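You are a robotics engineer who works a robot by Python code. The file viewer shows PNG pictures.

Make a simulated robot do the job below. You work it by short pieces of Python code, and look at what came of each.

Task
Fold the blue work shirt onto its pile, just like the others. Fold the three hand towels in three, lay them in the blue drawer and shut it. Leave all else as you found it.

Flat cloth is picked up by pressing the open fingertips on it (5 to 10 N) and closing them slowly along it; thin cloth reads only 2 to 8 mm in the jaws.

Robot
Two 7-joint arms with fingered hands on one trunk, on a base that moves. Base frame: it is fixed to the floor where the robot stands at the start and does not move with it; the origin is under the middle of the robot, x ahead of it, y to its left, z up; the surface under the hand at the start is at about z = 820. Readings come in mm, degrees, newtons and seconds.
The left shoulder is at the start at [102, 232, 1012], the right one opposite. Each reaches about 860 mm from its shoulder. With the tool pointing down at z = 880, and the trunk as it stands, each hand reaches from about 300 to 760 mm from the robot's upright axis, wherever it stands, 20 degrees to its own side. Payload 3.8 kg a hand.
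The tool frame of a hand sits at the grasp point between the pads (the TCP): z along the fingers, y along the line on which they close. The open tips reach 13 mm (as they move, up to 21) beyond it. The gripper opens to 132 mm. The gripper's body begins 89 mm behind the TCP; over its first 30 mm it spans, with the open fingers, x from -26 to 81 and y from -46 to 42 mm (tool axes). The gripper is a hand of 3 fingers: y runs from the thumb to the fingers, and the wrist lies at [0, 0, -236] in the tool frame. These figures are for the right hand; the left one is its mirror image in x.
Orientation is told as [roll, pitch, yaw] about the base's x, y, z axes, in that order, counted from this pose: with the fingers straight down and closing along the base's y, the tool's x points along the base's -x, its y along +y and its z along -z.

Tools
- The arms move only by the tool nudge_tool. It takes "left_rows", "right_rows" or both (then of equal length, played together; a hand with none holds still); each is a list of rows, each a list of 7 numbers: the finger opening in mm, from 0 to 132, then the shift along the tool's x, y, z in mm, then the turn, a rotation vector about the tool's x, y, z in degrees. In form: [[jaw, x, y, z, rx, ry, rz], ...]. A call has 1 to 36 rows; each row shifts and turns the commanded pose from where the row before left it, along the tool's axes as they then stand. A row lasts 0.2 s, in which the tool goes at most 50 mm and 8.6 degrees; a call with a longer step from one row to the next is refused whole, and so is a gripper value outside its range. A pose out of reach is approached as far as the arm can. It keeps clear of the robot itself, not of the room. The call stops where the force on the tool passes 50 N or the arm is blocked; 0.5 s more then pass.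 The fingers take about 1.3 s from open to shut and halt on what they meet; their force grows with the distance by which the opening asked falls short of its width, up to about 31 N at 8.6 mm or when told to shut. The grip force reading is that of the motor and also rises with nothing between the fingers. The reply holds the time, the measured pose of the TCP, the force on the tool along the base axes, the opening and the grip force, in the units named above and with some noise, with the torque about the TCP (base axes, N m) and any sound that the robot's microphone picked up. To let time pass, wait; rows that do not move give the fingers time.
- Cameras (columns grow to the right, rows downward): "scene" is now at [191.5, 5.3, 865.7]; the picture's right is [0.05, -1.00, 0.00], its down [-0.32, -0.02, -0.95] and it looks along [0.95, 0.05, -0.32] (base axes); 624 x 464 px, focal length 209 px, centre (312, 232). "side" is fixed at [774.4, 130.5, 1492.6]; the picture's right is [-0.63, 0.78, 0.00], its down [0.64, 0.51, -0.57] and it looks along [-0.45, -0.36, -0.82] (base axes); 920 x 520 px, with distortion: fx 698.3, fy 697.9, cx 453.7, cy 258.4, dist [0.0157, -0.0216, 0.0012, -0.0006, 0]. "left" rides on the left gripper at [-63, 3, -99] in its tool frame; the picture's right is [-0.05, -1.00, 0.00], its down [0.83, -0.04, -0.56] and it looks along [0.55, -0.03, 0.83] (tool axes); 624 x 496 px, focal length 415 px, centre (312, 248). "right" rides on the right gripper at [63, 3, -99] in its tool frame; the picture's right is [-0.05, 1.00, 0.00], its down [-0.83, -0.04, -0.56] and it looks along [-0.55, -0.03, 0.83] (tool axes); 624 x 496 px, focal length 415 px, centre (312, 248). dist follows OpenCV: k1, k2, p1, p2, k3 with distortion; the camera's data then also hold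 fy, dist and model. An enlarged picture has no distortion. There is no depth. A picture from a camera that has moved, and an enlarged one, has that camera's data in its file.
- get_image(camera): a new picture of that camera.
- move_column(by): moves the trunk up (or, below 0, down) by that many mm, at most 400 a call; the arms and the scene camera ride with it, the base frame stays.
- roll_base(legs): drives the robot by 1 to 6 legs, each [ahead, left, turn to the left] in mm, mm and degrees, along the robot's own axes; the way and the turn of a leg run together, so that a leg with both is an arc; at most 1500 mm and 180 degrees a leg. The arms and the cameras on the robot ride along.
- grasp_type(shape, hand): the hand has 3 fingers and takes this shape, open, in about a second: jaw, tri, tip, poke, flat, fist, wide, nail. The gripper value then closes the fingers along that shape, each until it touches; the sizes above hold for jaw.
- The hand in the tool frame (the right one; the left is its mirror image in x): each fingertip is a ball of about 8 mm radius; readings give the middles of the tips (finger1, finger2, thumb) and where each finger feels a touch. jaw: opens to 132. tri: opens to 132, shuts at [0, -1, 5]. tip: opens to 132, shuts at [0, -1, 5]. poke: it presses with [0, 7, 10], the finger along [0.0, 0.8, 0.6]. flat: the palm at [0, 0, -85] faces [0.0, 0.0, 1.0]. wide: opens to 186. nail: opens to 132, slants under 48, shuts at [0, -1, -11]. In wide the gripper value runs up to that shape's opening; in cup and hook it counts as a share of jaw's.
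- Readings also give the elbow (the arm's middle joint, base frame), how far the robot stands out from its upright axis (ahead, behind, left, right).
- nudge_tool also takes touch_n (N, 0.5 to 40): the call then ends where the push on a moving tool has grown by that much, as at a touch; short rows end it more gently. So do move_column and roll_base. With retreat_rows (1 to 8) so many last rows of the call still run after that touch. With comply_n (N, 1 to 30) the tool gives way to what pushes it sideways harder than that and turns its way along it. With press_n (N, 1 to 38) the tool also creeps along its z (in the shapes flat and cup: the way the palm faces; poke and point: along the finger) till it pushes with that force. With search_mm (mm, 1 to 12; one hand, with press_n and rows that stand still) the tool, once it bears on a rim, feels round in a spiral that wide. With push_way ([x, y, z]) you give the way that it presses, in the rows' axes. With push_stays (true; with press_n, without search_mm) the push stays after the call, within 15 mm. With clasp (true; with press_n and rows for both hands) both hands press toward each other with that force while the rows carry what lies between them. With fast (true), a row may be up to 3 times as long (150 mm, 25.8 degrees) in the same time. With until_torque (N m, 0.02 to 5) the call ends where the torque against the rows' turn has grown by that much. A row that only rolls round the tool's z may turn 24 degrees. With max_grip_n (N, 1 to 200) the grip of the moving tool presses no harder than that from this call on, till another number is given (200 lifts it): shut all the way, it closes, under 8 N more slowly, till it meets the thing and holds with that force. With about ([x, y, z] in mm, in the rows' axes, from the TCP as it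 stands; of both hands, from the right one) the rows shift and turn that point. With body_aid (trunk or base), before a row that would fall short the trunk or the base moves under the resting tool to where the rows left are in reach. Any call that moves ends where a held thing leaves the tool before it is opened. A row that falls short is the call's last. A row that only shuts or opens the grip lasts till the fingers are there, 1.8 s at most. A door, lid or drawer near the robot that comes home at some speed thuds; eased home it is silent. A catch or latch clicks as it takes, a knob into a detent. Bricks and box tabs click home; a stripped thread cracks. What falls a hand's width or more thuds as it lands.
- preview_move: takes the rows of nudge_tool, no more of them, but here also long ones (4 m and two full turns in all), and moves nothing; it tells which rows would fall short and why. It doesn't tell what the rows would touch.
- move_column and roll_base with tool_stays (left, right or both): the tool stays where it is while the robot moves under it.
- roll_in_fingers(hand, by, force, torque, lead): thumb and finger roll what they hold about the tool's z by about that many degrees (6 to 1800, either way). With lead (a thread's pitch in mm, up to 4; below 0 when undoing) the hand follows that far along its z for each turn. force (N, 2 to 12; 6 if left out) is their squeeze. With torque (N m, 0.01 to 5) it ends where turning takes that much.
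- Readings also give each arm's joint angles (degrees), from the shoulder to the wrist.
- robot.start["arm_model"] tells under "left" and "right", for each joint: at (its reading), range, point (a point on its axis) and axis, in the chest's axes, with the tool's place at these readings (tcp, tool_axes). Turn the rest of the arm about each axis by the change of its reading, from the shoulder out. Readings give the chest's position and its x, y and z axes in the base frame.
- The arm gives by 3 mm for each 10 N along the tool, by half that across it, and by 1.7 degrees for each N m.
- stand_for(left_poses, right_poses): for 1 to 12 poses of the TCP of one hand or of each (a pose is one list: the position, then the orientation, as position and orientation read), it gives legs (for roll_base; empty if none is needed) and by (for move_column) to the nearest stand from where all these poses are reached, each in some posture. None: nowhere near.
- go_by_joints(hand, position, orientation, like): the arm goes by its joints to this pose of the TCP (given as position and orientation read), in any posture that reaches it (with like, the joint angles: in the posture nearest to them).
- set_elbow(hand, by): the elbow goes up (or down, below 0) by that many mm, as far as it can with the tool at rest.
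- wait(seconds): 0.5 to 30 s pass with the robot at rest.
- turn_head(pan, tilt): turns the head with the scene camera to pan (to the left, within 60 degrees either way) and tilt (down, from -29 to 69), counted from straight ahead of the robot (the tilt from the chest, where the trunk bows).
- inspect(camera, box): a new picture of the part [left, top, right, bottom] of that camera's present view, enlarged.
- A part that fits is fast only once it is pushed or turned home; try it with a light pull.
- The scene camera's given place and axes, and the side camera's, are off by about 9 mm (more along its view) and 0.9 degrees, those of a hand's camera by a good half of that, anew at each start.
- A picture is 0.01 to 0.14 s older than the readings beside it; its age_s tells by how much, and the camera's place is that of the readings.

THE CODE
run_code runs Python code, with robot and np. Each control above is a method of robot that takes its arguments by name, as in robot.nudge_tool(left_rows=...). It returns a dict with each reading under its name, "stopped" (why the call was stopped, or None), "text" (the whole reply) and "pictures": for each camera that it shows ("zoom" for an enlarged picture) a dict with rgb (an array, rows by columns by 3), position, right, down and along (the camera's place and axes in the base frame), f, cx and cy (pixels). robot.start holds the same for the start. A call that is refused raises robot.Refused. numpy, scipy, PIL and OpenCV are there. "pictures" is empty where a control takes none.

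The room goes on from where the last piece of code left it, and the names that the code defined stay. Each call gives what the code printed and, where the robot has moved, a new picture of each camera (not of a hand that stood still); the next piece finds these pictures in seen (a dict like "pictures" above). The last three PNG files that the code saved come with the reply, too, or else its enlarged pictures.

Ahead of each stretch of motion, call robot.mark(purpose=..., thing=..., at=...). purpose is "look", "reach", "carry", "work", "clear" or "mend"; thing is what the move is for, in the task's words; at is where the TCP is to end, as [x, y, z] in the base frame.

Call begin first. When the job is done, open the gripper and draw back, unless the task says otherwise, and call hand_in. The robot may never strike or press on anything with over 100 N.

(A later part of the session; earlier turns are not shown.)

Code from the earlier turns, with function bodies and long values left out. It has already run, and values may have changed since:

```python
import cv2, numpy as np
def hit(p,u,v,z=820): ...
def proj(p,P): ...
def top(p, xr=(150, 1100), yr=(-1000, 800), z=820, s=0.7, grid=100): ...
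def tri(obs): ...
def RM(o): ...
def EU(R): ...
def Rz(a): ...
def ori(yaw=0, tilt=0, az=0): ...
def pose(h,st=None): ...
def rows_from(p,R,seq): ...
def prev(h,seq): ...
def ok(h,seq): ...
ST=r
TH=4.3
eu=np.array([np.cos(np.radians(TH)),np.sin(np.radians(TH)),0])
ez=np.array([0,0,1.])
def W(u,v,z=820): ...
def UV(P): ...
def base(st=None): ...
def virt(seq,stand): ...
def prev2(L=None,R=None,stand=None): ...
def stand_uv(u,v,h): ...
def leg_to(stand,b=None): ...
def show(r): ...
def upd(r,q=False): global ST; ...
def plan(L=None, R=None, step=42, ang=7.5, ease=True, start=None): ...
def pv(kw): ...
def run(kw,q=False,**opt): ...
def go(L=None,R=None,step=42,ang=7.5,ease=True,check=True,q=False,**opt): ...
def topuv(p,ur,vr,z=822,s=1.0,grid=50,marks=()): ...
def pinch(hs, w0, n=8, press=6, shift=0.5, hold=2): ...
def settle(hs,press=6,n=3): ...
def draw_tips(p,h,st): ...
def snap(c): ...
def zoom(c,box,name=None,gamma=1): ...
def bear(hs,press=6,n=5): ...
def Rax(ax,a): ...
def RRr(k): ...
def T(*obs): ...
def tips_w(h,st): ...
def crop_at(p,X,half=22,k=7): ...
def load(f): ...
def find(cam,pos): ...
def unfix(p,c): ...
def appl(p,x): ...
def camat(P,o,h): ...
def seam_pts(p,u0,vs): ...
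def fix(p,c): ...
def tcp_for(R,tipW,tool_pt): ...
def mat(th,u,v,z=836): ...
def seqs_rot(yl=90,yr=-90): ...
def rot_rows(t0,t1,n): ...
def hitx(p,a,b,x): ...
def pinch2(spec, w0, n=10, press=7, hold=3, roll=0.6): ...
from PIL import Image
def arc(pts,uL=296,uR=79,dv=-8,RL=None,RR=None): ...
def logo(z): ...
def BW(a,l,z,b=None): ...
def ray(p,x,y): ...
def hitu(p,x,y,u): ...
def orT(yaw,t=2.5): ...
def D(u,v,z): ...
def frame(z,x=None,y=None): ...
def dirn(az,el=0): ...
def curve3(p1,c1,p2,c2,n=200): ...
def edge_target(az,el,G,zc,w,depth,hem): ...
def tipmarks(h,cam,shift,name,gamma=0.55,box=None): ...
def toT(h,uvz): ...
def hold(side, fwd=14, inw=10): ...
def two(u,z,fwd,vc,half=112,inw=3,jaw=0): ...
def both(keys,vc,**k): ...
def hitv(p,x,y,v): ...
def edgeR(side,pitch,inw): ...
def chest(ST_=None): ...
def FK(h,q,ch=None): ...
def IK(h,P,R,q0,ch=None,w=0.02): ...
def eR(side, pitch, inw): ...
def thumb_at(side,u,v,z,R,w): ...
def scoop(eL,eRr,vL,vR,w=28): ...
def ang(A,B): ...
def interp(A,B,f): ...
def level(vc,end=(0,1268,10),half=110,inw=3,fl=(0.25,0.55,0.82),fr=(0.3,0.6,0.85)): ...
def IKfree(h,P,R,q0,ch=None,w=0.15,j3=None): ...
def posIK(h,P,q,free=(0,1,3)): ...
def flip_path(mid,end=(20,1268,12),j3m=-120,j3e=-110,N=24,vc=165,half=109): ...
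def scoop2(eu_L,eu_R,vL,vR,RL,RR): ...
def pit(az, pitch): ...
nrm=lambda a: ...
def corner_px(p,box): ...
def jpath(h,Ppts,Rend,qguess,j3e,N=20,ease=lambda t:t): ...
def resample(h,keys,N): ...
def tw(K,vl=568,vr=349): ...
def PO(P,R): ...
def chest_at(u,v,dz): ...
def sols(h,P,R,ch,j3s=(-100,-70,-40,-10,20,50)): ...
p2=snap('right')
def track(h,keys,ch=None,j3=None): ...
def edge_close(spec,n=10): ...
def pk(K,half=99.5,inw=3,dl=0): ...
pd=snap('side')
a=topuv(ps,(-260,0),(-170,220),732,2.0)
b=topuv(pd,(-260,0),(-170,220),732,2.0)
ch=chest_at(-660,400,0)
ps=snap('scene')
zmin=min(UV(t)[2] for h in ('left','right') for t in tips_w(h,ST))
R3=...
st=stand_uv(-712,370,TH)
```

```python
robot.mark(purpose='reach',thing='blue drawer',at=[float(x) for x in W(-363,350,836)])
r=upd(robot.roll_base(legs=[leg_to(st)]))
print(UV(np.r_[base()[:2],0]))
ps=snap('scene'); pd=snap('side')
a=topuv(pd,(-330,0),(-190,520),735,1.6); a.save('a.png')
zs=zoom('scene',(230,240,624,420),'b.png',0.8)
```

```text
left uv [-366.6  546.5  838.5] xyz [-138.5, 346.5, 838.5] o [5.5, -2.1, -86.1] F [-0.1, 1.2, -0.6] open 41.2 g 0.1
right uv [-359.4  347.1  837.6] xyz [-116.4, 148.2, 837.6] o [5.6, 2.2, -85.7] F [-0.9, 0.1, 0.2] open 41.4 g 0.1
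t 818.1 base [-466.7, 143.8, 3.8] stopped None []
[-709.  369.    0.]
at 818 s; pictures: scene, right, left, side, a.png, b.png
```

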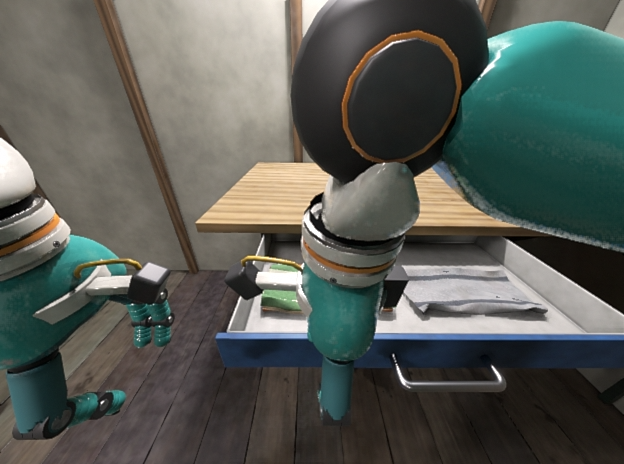

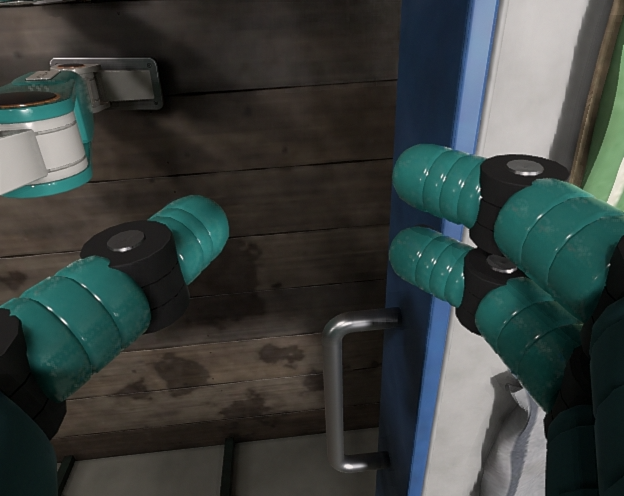

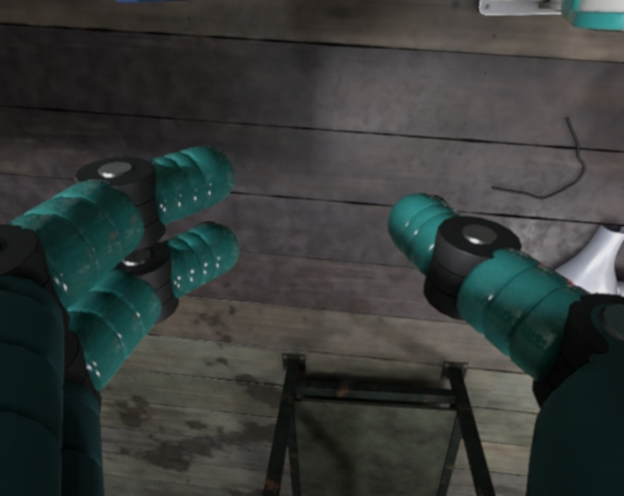

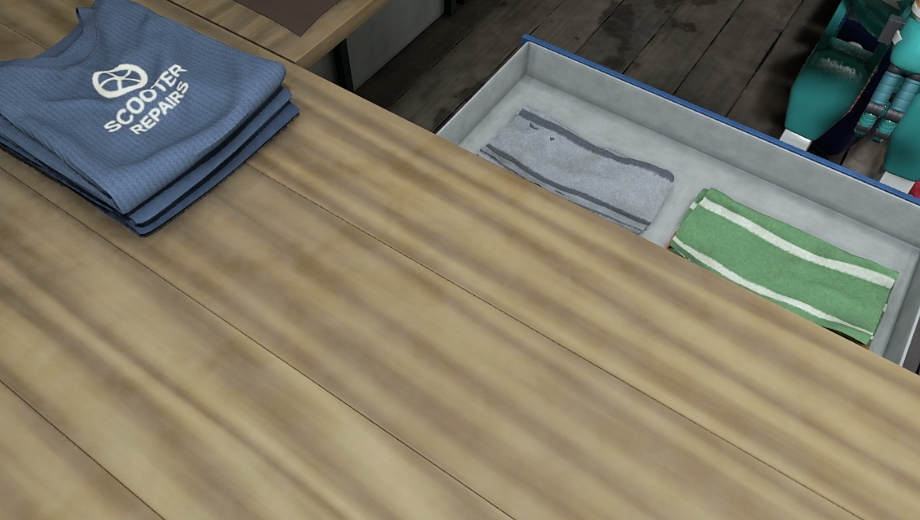

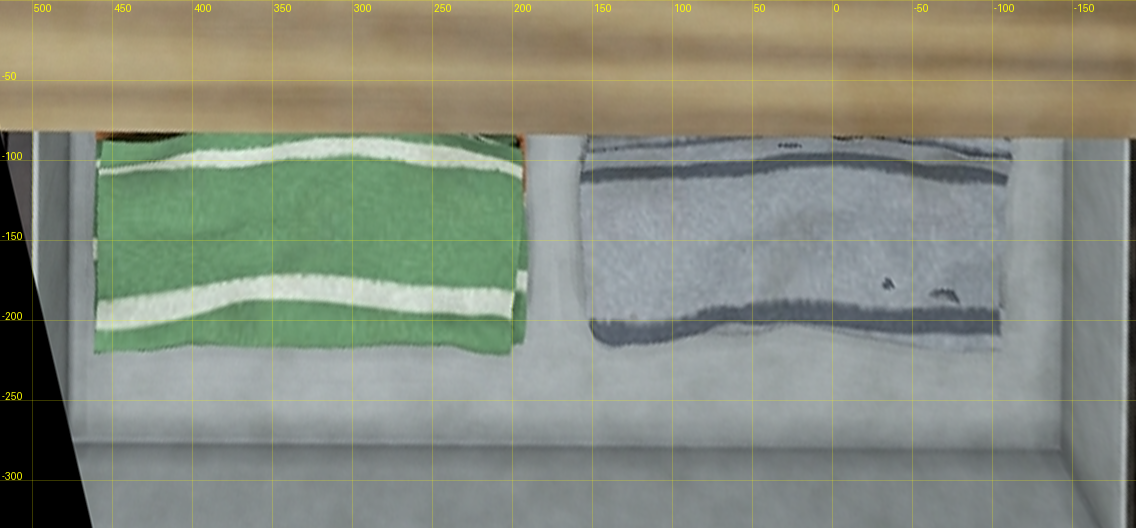

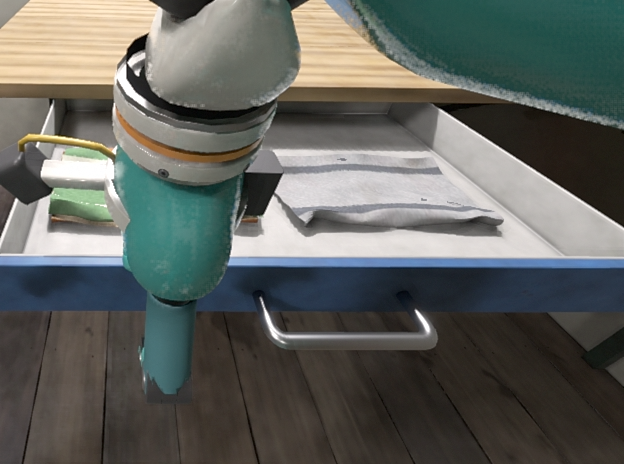

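```python
pr=snap('right')
b1=UV(hit(pr,333,350,747)); b2=UV(hit(pr,336,450,747)); print(b1,b2,UV(hit(pr,360,319,747)),UV(hit(pr,360,461,747)))
ub=(b1[0]+b2[0])/2
Rh=eR(-1,22,1)
Pg=W(ub,164,747)+Rh[:,2]*7
R3=[(W(-374,295,832),eR(-1,68,6),42),(W(-392,226,808),eR(-1,44,8),42),(W(-392,176,772),eR(-1,26,4),44),(Pg-Rh[:,2]*32,Rh,44),(Pg,Rh,40)]
assert abs(ub+345)<8
robot.mark(purpose='reach',thing='blue drawer',at=[float(x) for x in Pg])
r=go(R=R3,step=34)
print(ST['right_joint angles'])
```

```text
[-345.8  214.4  747. ] [-346.7  113.2  747. ] [-329.2  236.9  747. ] [-328.7   95.8  747. ]
left uv [-365.8  546.2  839.1] xyz [-137.7, 346.2, 839.1] o [5.6, -2.1, -86.2] F [0.7, 0.4, -0.8] open 41.2 g 0.0
right uv [-339.1  165.6  743.9] xyz [-82.6, -31.3, 743.9] o [68.2, 0.5, -84.7] F [0.2, -0.1, -0.4] open 39.5 g 0.0
t 820.6 base [-466.6, 143.5, 3.8] stopped None ["right joints allow a turn about the tool's z of: [170.0, -330.0]"]
[27.4, 51.8, -86.7, 116.5, -47.7, -76.6, 110.9]
at 821 s; pictures: scene, right, side
```

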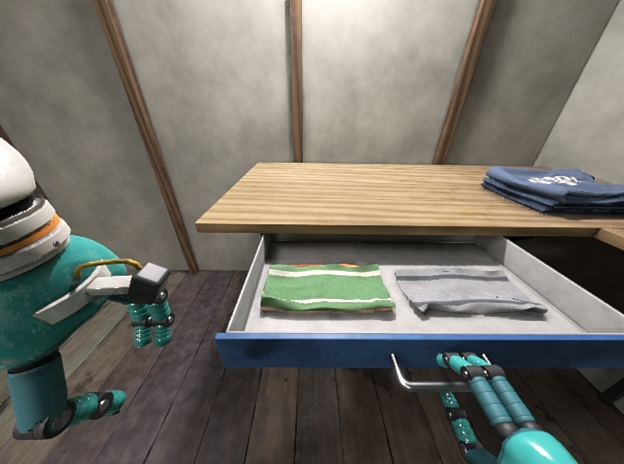

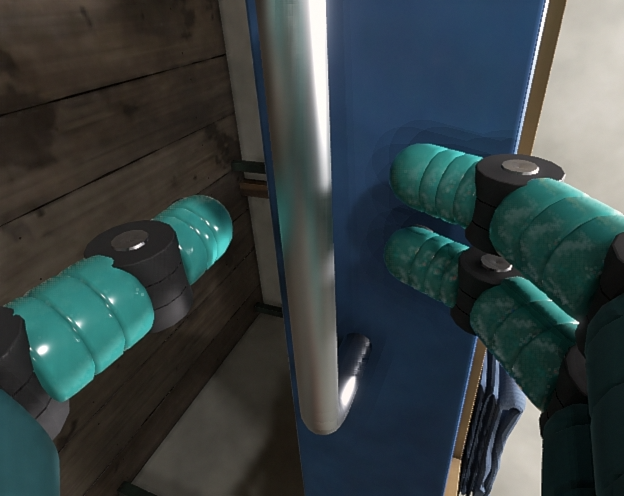

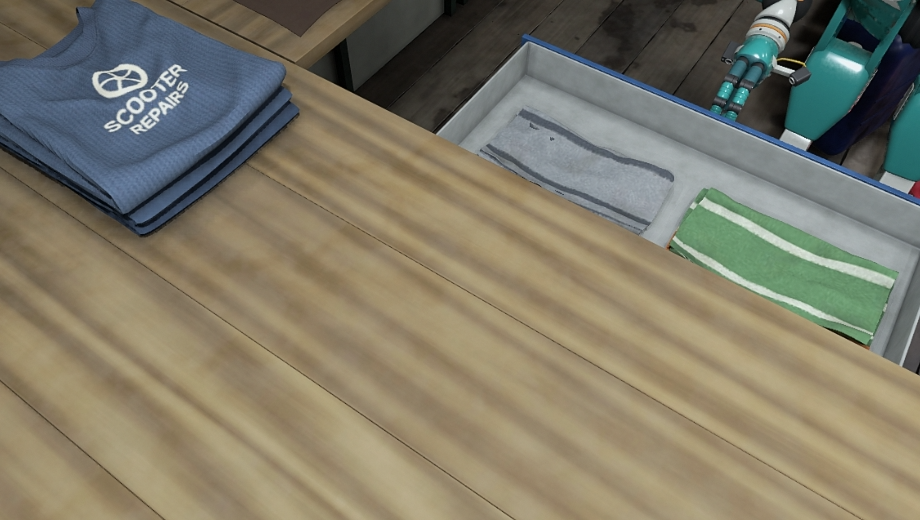

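```python
zs=zoom('scene',(240,235,570,340),'a.png',0.85)
r=run(dict(right_rows=[[24,0,0,-5,0,0,0],[12,0,0,-4,0,0,0],[0,0,0,0,0,0,0],[0]*7,[0]*7]),max_grip_n=22)
print(r['right_fingertips'],r.get('right_touch'))
```

```text
left uv [-365.5  546.2  839.1] xyz [-137.4, 346.3, 839.1] o [5.5, -2.1, -86.2] F [0.1, 1.0, 0.4] open 41.2 g 0.0
right uv [-347.6  164.3  746.9] xyz [-90.9, -33.2, 746.9] o [68.1, 0.5, -84.7] F [1.8, 1.5, -2.1] open 12.4 g 22.3
t 823.0 base [-466.6, 143.5, 3.8] stopped None ["right joints allow a turn about the tool's z of: [170.0, -330.0]"]
[[12.1, 10.7, 3.9], [-11.6, 11.9, 3.6], [-0.5, -12.1, 2.6]] [[12.3, 5.5, 3.9], [-12.0, 6.3, 2.8], [0.7, -5.6, 2.5]]
at 823 s; pictures: scene, right, side, a.png
```

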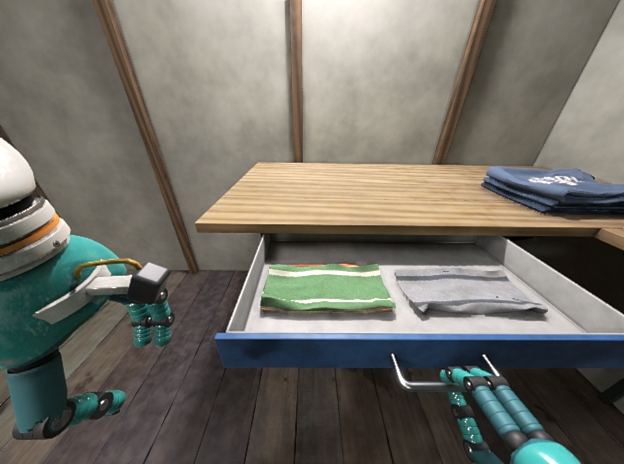

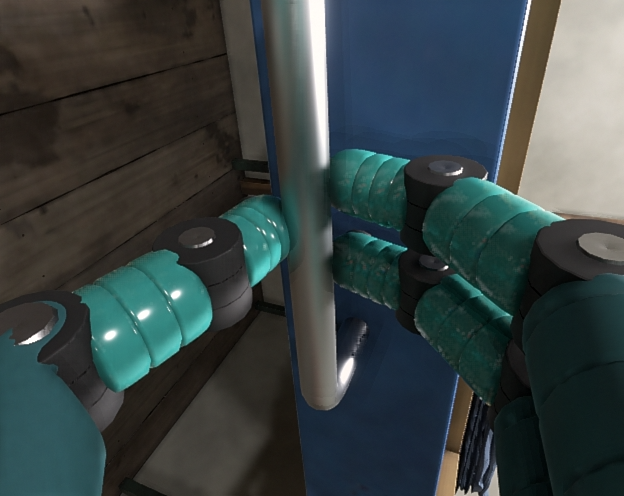

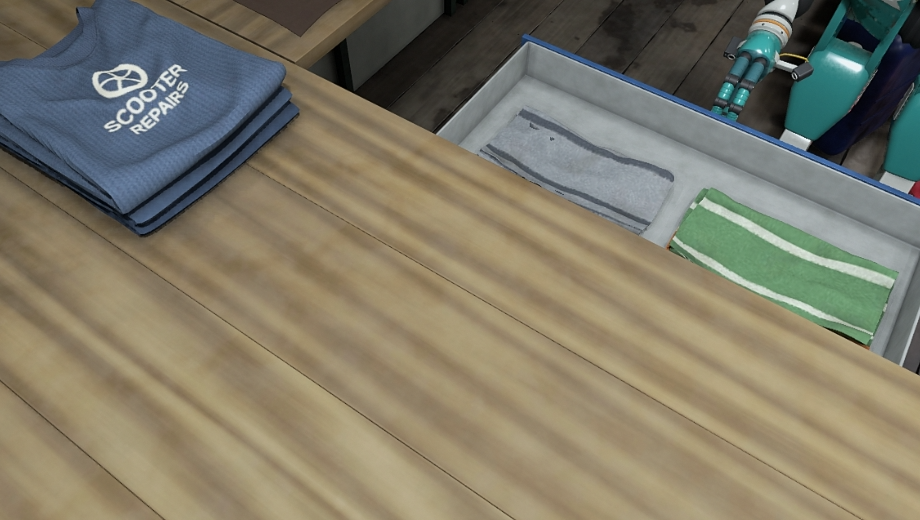

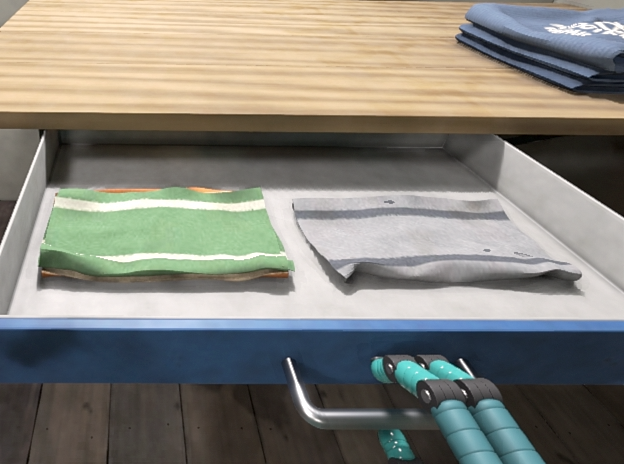

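```python
P0,R0h=pose('right'); d=R0h.T@eu
steps=[3,6,9]+[12]*10+[8,4]
rows=[[0]+[float(x) for x in d*s]+[0,0,0] for s in steps]
robot.mark(purpose='work',thing='blue drawer',at=[float(x) for x in W(-47,164,747)])
r=run(dict(right_rows=rows),comply_n=8)
print(r['right_fingertips'],r.get('right_touch'))
zs=zoom('scene',(230,215,560,330),'a.png',0.6)
```

```text
left uv [-365.8  546.1  839.1] xyz [-137.7, 346.1, 839.1] o [5.6, -2.1, -86.2] F [-0.6, 0.9, 1.0] open 41.2 g 0.1
right uv [-200.8  164.3  746.5] xyz [55.4, -22.2, 746.5] o [67.9, 0.6, -84.7] F [-3.0, -1.9, 0.6] open 12.0 g 22.8
t 826.5 base [-466.6, 143.5, 3.8] stopped None ["right joints allow a turn about the tool's z of: [170.0, -330.0]"]
[[12.1, 10.7, 3.9], [-11.6, 11.9, 3.6], [-0.5, -12.1, 2.6]] [[12.3, 5.9, 2.2], [-11.9, 5.6, 1.3], [1.0, -6.1, 1.8]]
at 827 s; pictures: scene, right, side, a.png
```

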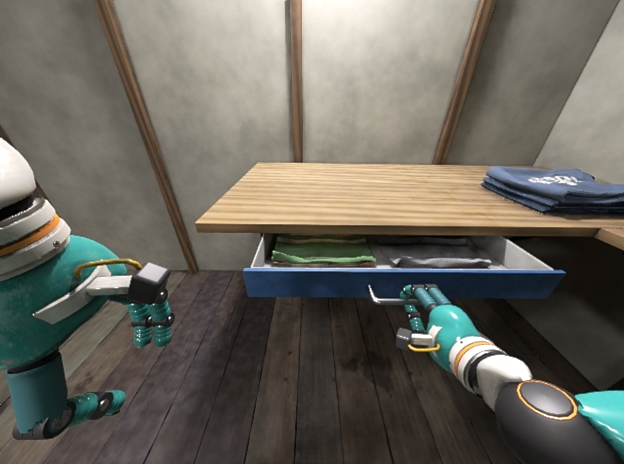

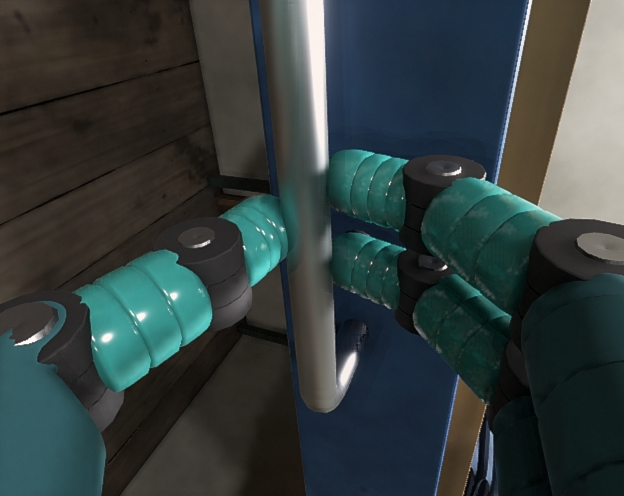

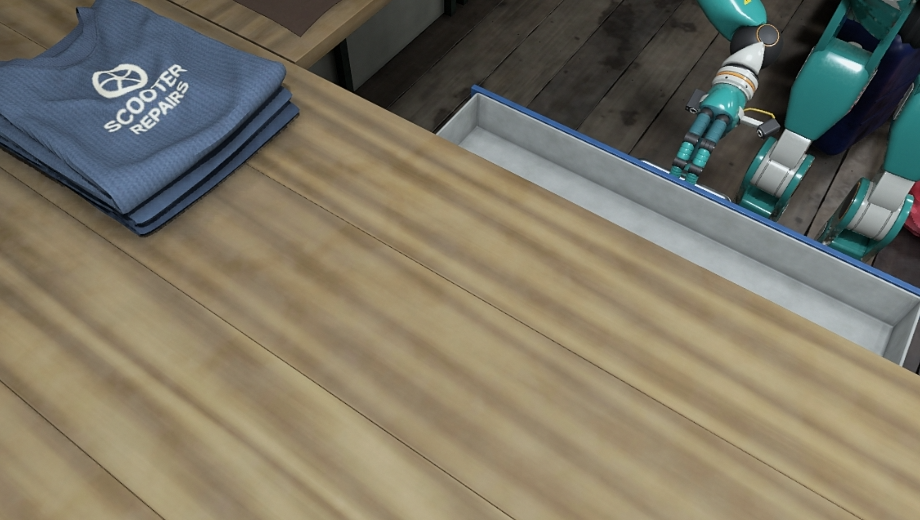

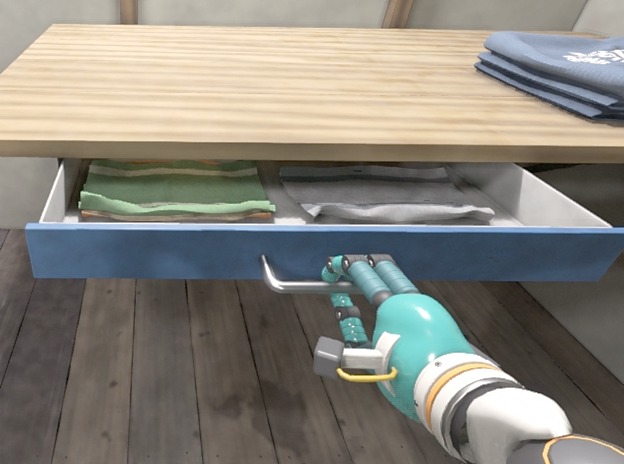

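```python
P0,R0h=pose('right'); d=R0h.T@eu
steps=[4,8]+[12]*9+[8,5]
r=run(dict(right_rows=[[0]+[float(x) for x in d*s]+[0,0,0] for s in steps]),comply_n=8,q=True)
print(UV(pose('right')[0]),r['right_wrist_force'],r['stopped'])
P0,R0h=pose('right'); d=R0h.T@eu
r=run(dict(right_rows=[[0]+[float(x) for x in d*3]+[0,0,0] for s in range(10)]),touch_n=7)
print(r['right_fingertips'],r.get('right_touch'))
```

```text
[-66.3 162.1 745.6] [-2.4, -4.0, -0.3] None
left uv [-365.7  545.3  839.1] xyz [-137.6, 345.3, 839.1] o [5.6, -2.1, -86.2] F [-0.1, -1.0, -0.9] open 41.2 g 0.0
right uv [-37.8 163.9 743.1] xyz [218.0, -10.4, 743.1] o [67.8, 0.6, -84.6] F [0.9, 0.6, -6.6] open 4.2 g 22.3
t 832.2 base [-466.6, 143.5, 3.8] stopped stopped in row 10 (right hand): the force on the tool changed by as much as was asked; the commanded pose now lies on the row's line, as far along as the tool got ["right joints allow a turn about the tool's z of: [210.0, -330.0]", 'heard: thud', "stopped in row 10 (right hand): the force on the tool changed by as much as was asked; the commanded pose now lies on the row's line, as far along as the tool got"]
[[11.4, 2.1, 1.9], [-12.3, 2.1, 1.8], [-0.3, -5.5, 2.5]] [[8.0, -0.1, -3.0], [-9.1, 0.5, -3.6], [0.1, -5.3, -6.1]]
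at 832 s; pictures: scene, right, side
```

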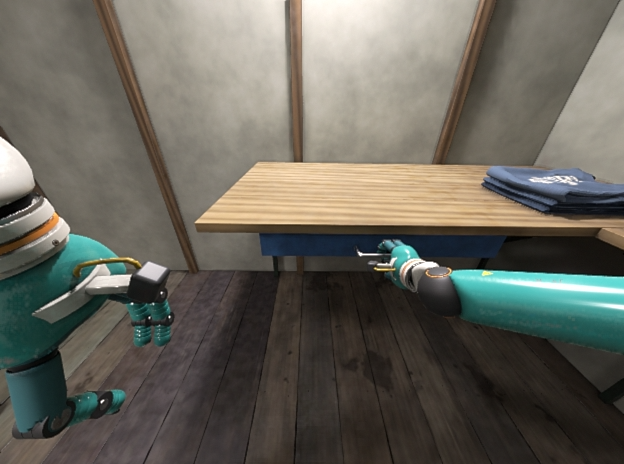

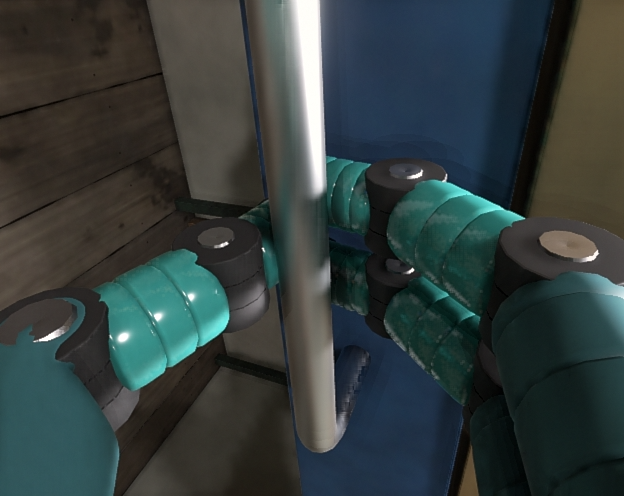

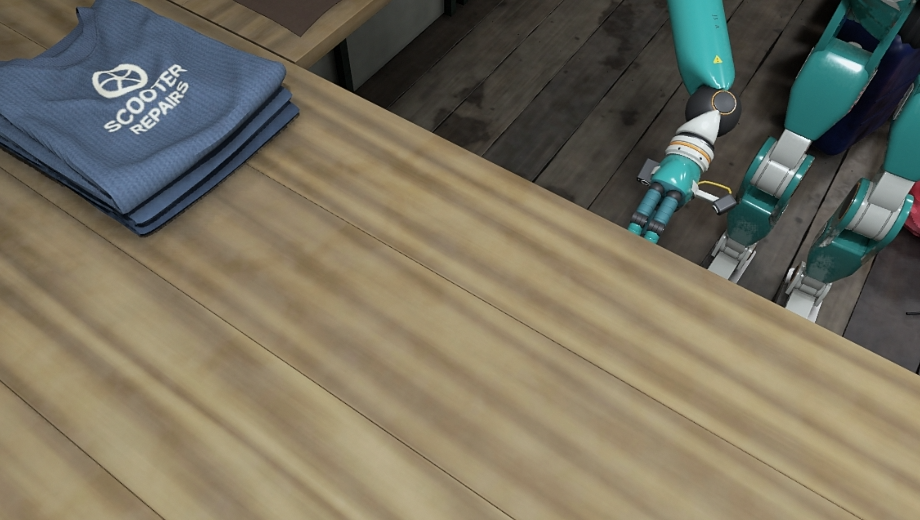

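```python
robot.mark(purpose='clear',thing='blue drawer',at=[float(x) for x in W(-96,165,767)])
r=run(dict(right_rows=[[36,0,0,0,0,0,0]]),q=True)
r=go(R=[(W(-96.2,164.8,767.2),eR(-1,21.3,0),46)],step=22)
p3=snap('right')
Image.fromarray(np.hstack([p2['rgb'],p3['rgb']])).save('a.png')
Image.fromarray(np.hstack([cv2.resize(p['rgb'][200:330,270:440],None,fx=4,fy=4,interpolation=cv2.INTER_CUBIC) for p in (p2,p3)])).save('b.png')
print(UV(p2['position']),UV(p3['position']))
```

```text
left uv [-364.7  546.2  837.7] xyz [-136.6, 346.3, 837.7] o [5.5, -2.1, -86.2] F [-0.3, 0.6, -0.3] open 41.2 g 0.1
right uv [-95.8 165.  772.4] xyz [160.1, -13.6, 772.4] o [68.6, -0.1, -85.6] F [0.4, -0.5, -0.1] open 45.1 g 0.0
t 835.8 base [-466.6, 143.5, 3.8] stopped None ["right joints allow a turn about the tool's z of: [170.0, -330.0]"]
[-178.4  219.3  802.4] [-178.6  219.8  810. ]
at 836 s; pictures: scene, right, side, a.png, b.png
```

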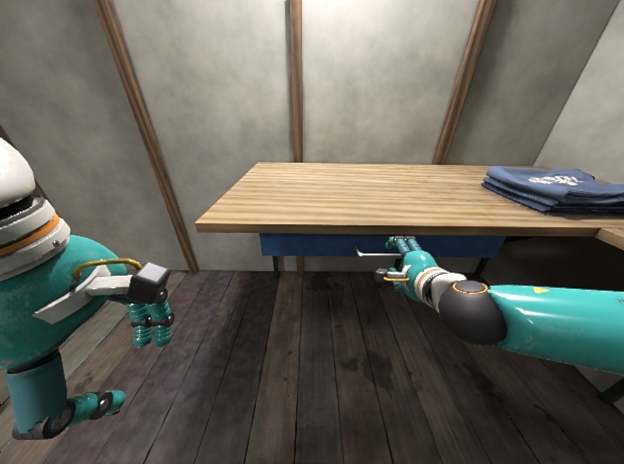

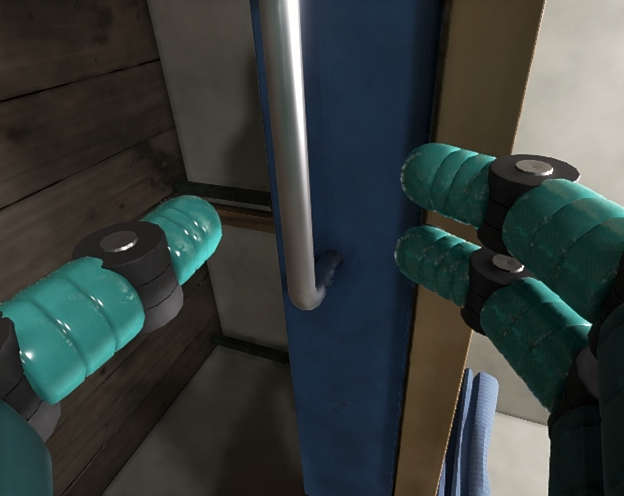

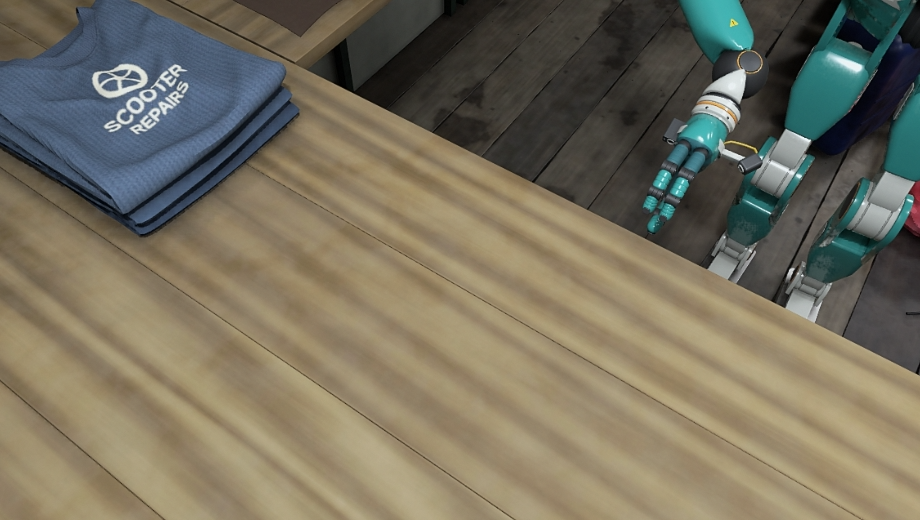

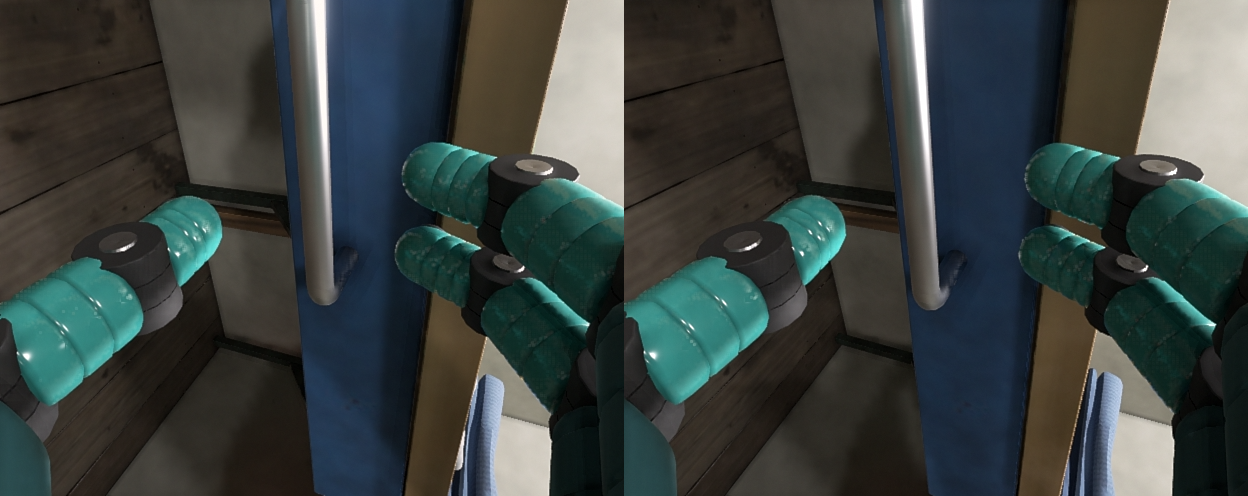

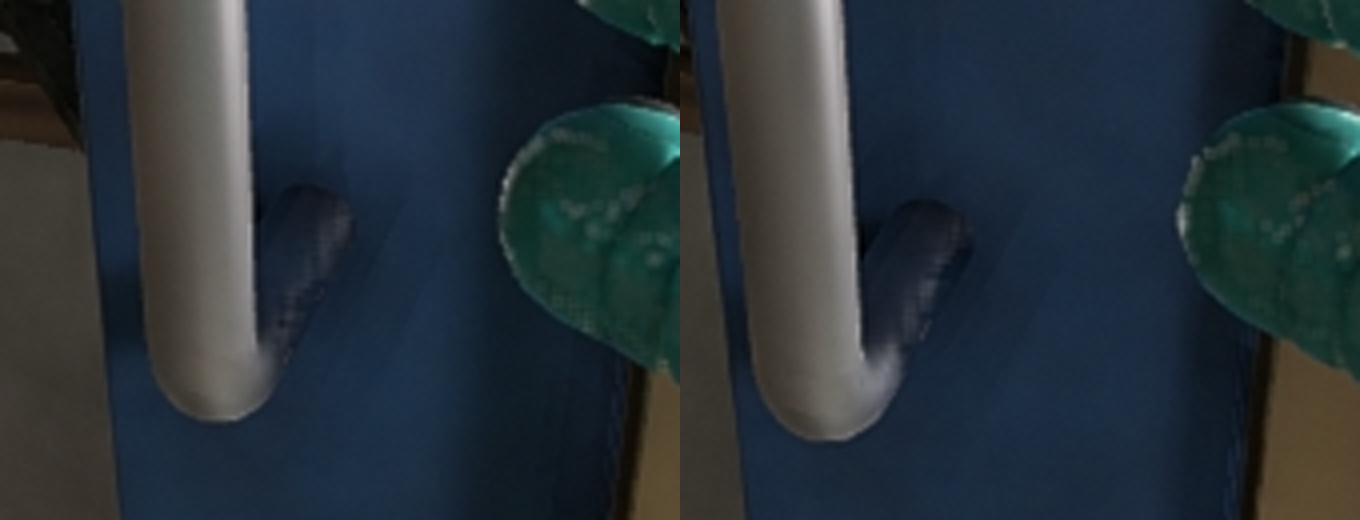

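```python
for nm,a,b in (('post',(350.5,253),(333.8,257)),('corner',(323,296),(307,300.5))):
    A=UV(hit(p2,*a,747)); print(nm,'before',A,'now z747',UV(hit(p3,*b,747)),'now same v',hitv(p3,*b,A[1]))
print('table edge before',hitu(p2,560,40,-16),'now',hitu(p3,537,40,-16))
ps=snap('scene'); zs=zoom('scene',(180,150,624,300),'a.png',0.8)
```

```text
post before [ -0.8  93.2 747. ] now z747 [ -6.9  92.8 747. ] now same v [ -7.4  93.2 747.2]
corner before [-43.   96.8 747. ] now z747 [-44.8  93.4 747. ] now same v [-48.4  96.8 748.7]
table edge before [-16.  198.2 820.3] now [-16.  198.2 821.5]
at 836 s; pictures: a.png
```

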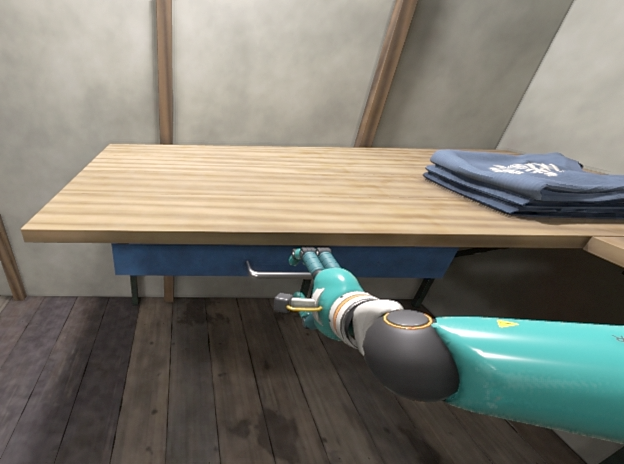

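```python
def edges(p,y0,y1,xa,xb,sign,ch=None):
    g=p['rgb'].astype(float); g=g.mean(2) if ch is None else g[...,0]-g[...,2]
    out=[]
    for y in range(y0,y1):
        a,b=int(xa(y)),int(xb(y)); d=sign*np.gradient(g[y,a:b]); k=int(np.argmax(d[1:-1]))+1
        den=d[k-1]-2*d[k]+d[k+1]; out.append((y,a+k+(0.5*(d[k-1]-d[k+1])/den if den else 0)))
    o=np.array(out); c=np.polyfit(o[:,0],o[:,1],1); return c,np.std(o[:,1]-np.polyval(c,o[:,0]))
for nm,p,dx in (('before',p2,0),('now',p3,-24)):
    l,e1=edges(p,5,120,lambda y:278+dx+0.08*y,lambda y:296+dx+0.08*y,1,'rb'); r_,e2=edges(p,5,120,lambda y:315+dx+0.03*y,lambda y:336+dx+0.03*y,-1,'rb')
    a=ray(p,np.polyval(l,60),60); b=ray(p,np.polyval(r_,60),60)
    aa=[np.arctan2(x@ez,x@eu) for x in (a,b)]; w=abs(aa[0]-aa[1]); o=UV(p['position']); dist=6/np.sin(w/2); m=np.mean(aa)
    print(nm,np.polyval(l,60).round(2),np.polyval(r_,60).round(2),round(e1,2),round(e2,2),'bar u,z',(o[0]+dist*np.cos(m)).round(1),(o[2]+dist*np.sin(m)).round(1))
```

```text
before 289.64 326.85 0.18 0.12 bar u,z -44.0 746.5
now 263.94 302.28 0.17 0.19 bar u,z -50.8 748.3
at 836 s; pictures: none, as the robot has not moved
```

```python
Rh=eR(-1,18,0); zt=Rh[:,2]
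Pend=W(-44,164,747.5)-zt*14
robot.mark(purpose='mend',thing='blue drawer',at=[float(x) for x in Pend])
r=go(R=[(Pend-eu*26+ez*4,Rh,10),(Pend-eu*16,Rh,3)],step=14,q=True)
print(UV(pose('right')[0]),r['right_fingertips'],r['right_wrist_force'])
d=pose('right')[1].T@eu
r=run(dict(right_rows=[[3]+[float(x) for x in d*2]+[0,0,0] for s in range(12)]),touch_n=6)
print(r['right_fingertips'],r.get('right_touch'))
```

```text
[-73.8 163.7 751.2] [[11.2, 15.9, 5.6], [-11.1, 13.2, 6.6], [0.1, -12.4, 5.2]] [0.1, -0.1, 0.3]
left uv [-365.   546.2  838. ] xyz [-136.9, 346.3, 838.0] o [5.6, -2.1, -86.2] F [-0.4, -0.1, -0.8] open 41.2 g 0.1
right uv [-55.8 163.5 752. ] xyz [200.1, -12.1, 752.0] o [71.9, -0.1, -85.6] F [-2.3, -0.6, 0.9] open 6.2 g 4.9
t 840.0 base [-466.5, 143.5, 3.8] stopped stopped in row 12 (right hand): the force on the tool changed by as much as was asked; the commanded pose now lies on the row's line, as far along as the tool got ["right joints allow a turn about the tool's z of: [200.0, -330.0]", "stopped in row 12 (right hand): the force on the tool changed by as much as was asked; the commanded pose now lies on the row's line, as far along as the tool got"]
[[11.8, 7.5, 3.8], [-12.1, 9.0, 3.7], [0.0, -8.8, 3.0]] [[12.3, 2.5, 9.5], [-11.3, 4.0, 8.6], [0.5, -5.5, 8.0]]
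at 840 s; pictures: scene, right, side
```

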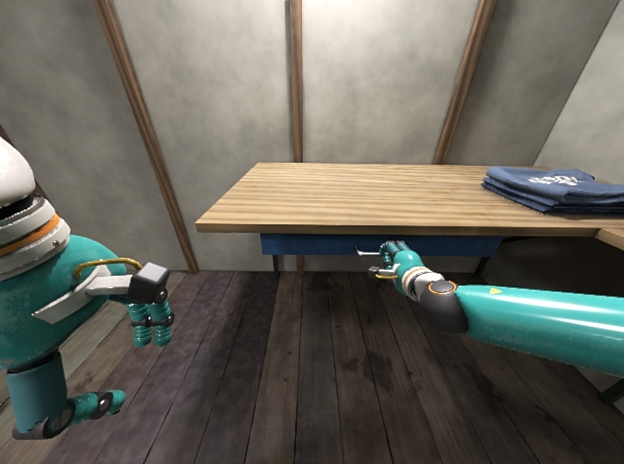

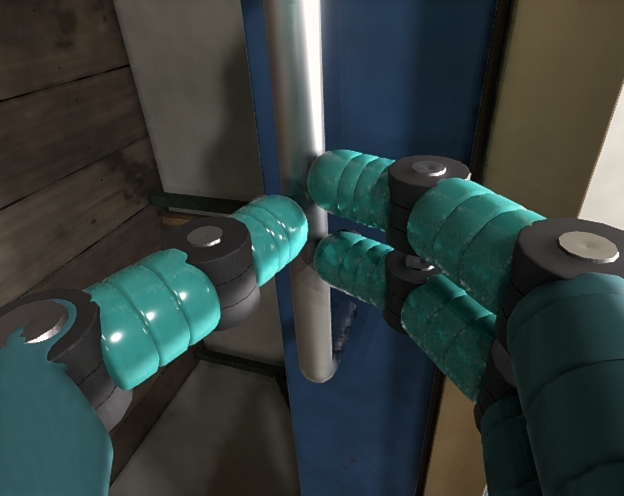

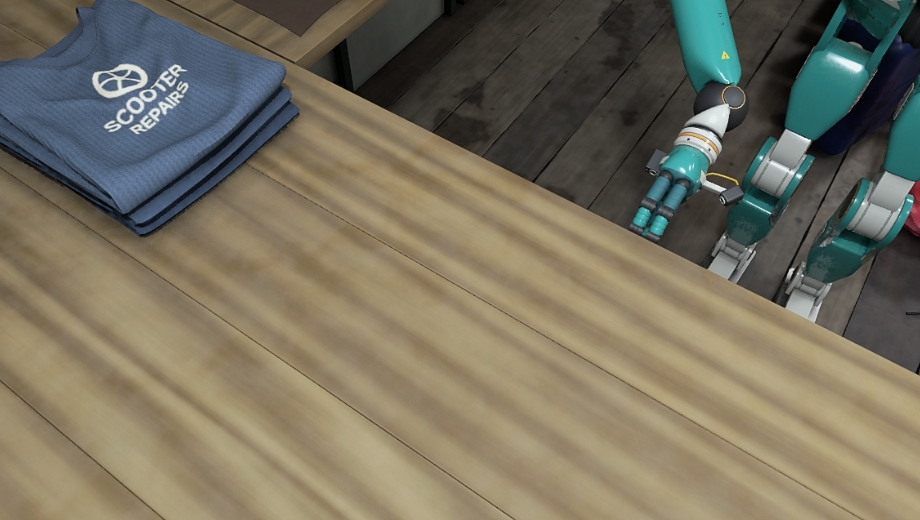

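```python
P0,R0h=pose('right'); PL,RLh=pose('left')
R=[(P0-R0h[:,2]*30,R0h,8),(W(-150,160,785),eR(-1,22,0),50),(W(-215,155,805),eR(-1,26,0),95)]
L=[(PL,RLh,45),(PL+ez*5,RLh,68),(PL+ez*10,RLh,95)]
robot.mark(purpose='clear',thing='blue drawer',at=[float(x) for x in R[-1][0]])
r=go(L=L,R=R,step=34)
p4=snap('right'); ps=snap('scene'); pd=snap('side')
z4=zoom('right',(200,0,480,230),'a.png'); zs=zoom('scene',(180,150,624,300),'b.png',0.8); zd=zoom('side',(0,0,360,260),'c.png')
```

```text
left uv [-365.2  545.4  849. ] xyz [-137.1, 345.5, 849.0] o [5.6, -2.1, -86.2] F [0.6, -0.7, 0.0] open 94.1 g 0.3
right uv [-213.1  155.6  806.1] xyz [43.8, -31.8, 806.1] o [64.0, 0.0, -85.7] F [0.2, 0.9, -0.2] open 88.5 g 0.0
t 841.7 base [-466.5, 143.5, 3.8] stopped None ["left joints allow a turn about the tool's z of: [80.0, -290.0]", "right joints allow a turn about the tool's z of: [170.0, -330.0]"]
at 842 s; pictures: scene, right, left, side, a.png, b.png, c.png
```

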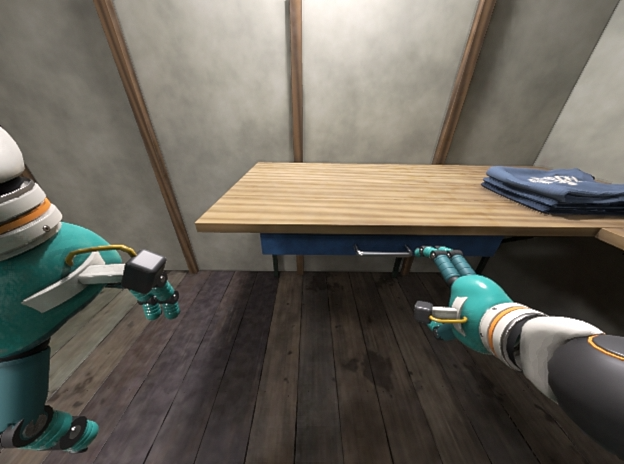

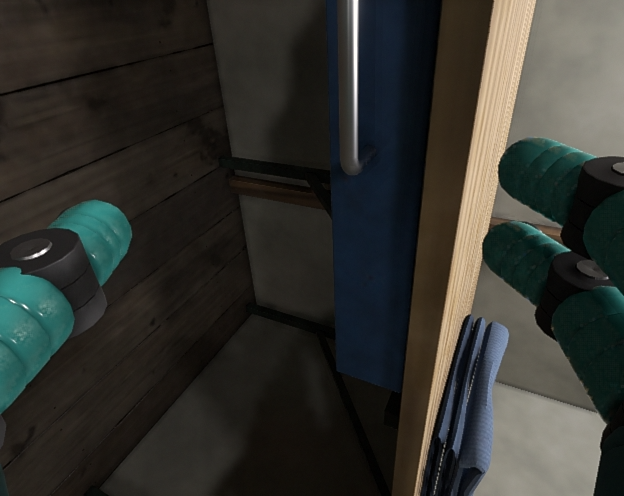

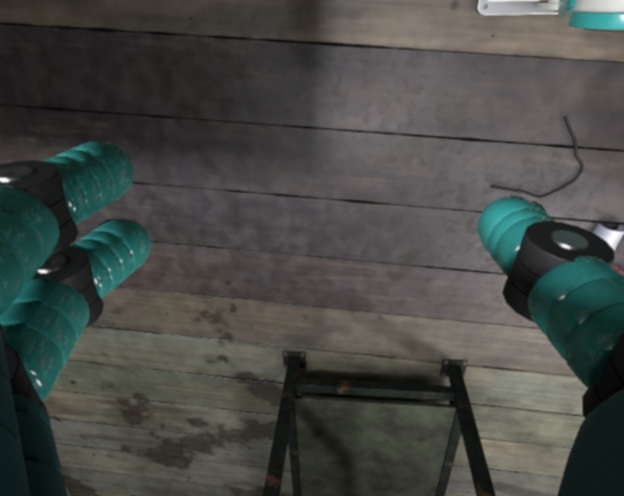

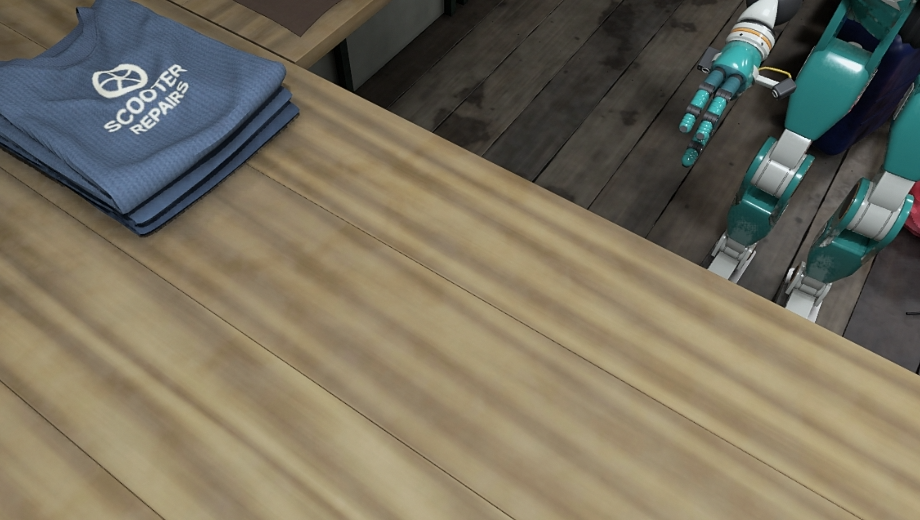

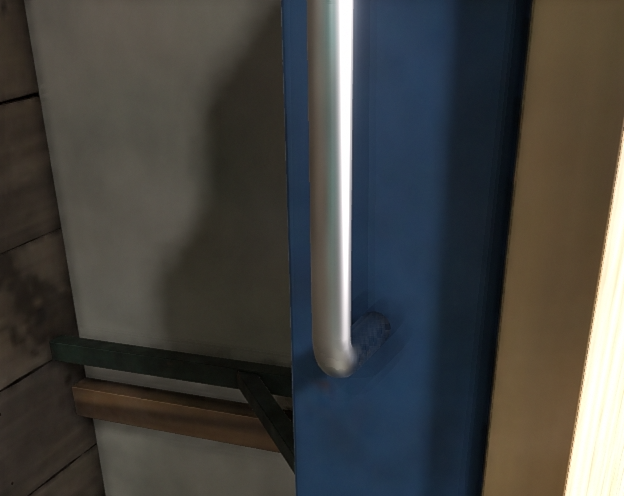

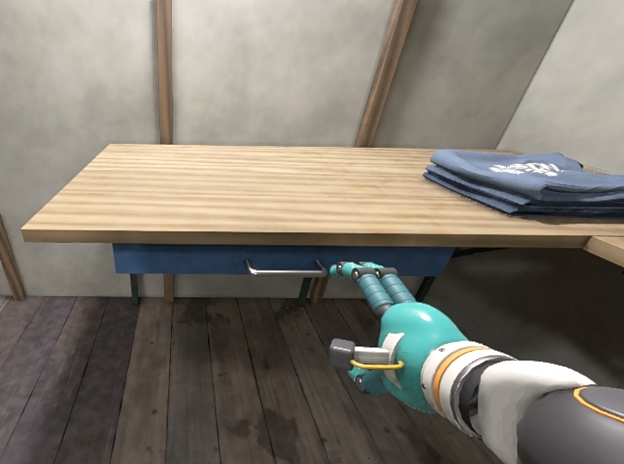

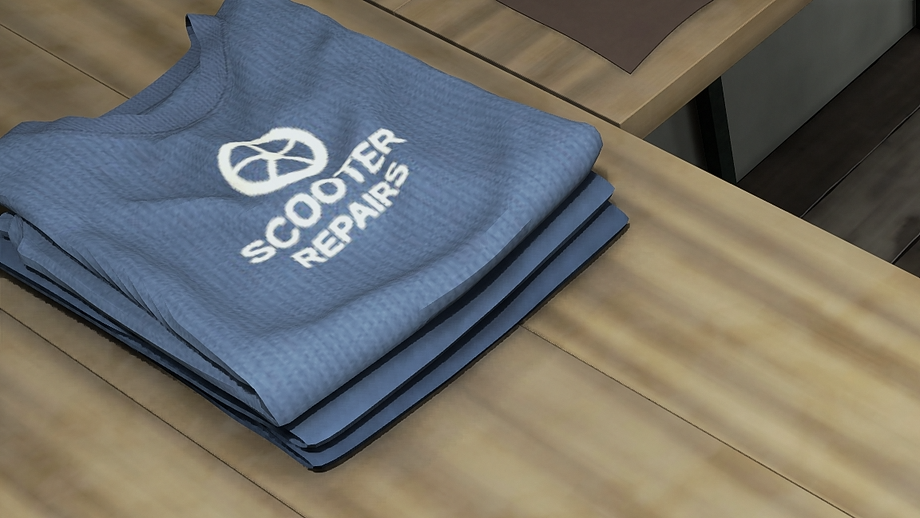

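```python
print('corner',UV(hit(z4,334,358,747)),hitv(z4,334,358,96.8),'post',UV(hit(z4,375,328,747)),hitv(z4,375,328,93.2))
print('before: corner -43, 96.8; post -0.8, 93.2')
```

```text
corner [-37.6  96.  747. ] [-39.3  96.8 747.7] post [  1.7  91.9 747. ] [ -1.5  93.2 748.1]
before: corner -43, 96.8; post -0.8, 93.2
at 842 s; pictures: none, as the robot has not moved
```

Request:
hand_in()

```text
Handed in.
```

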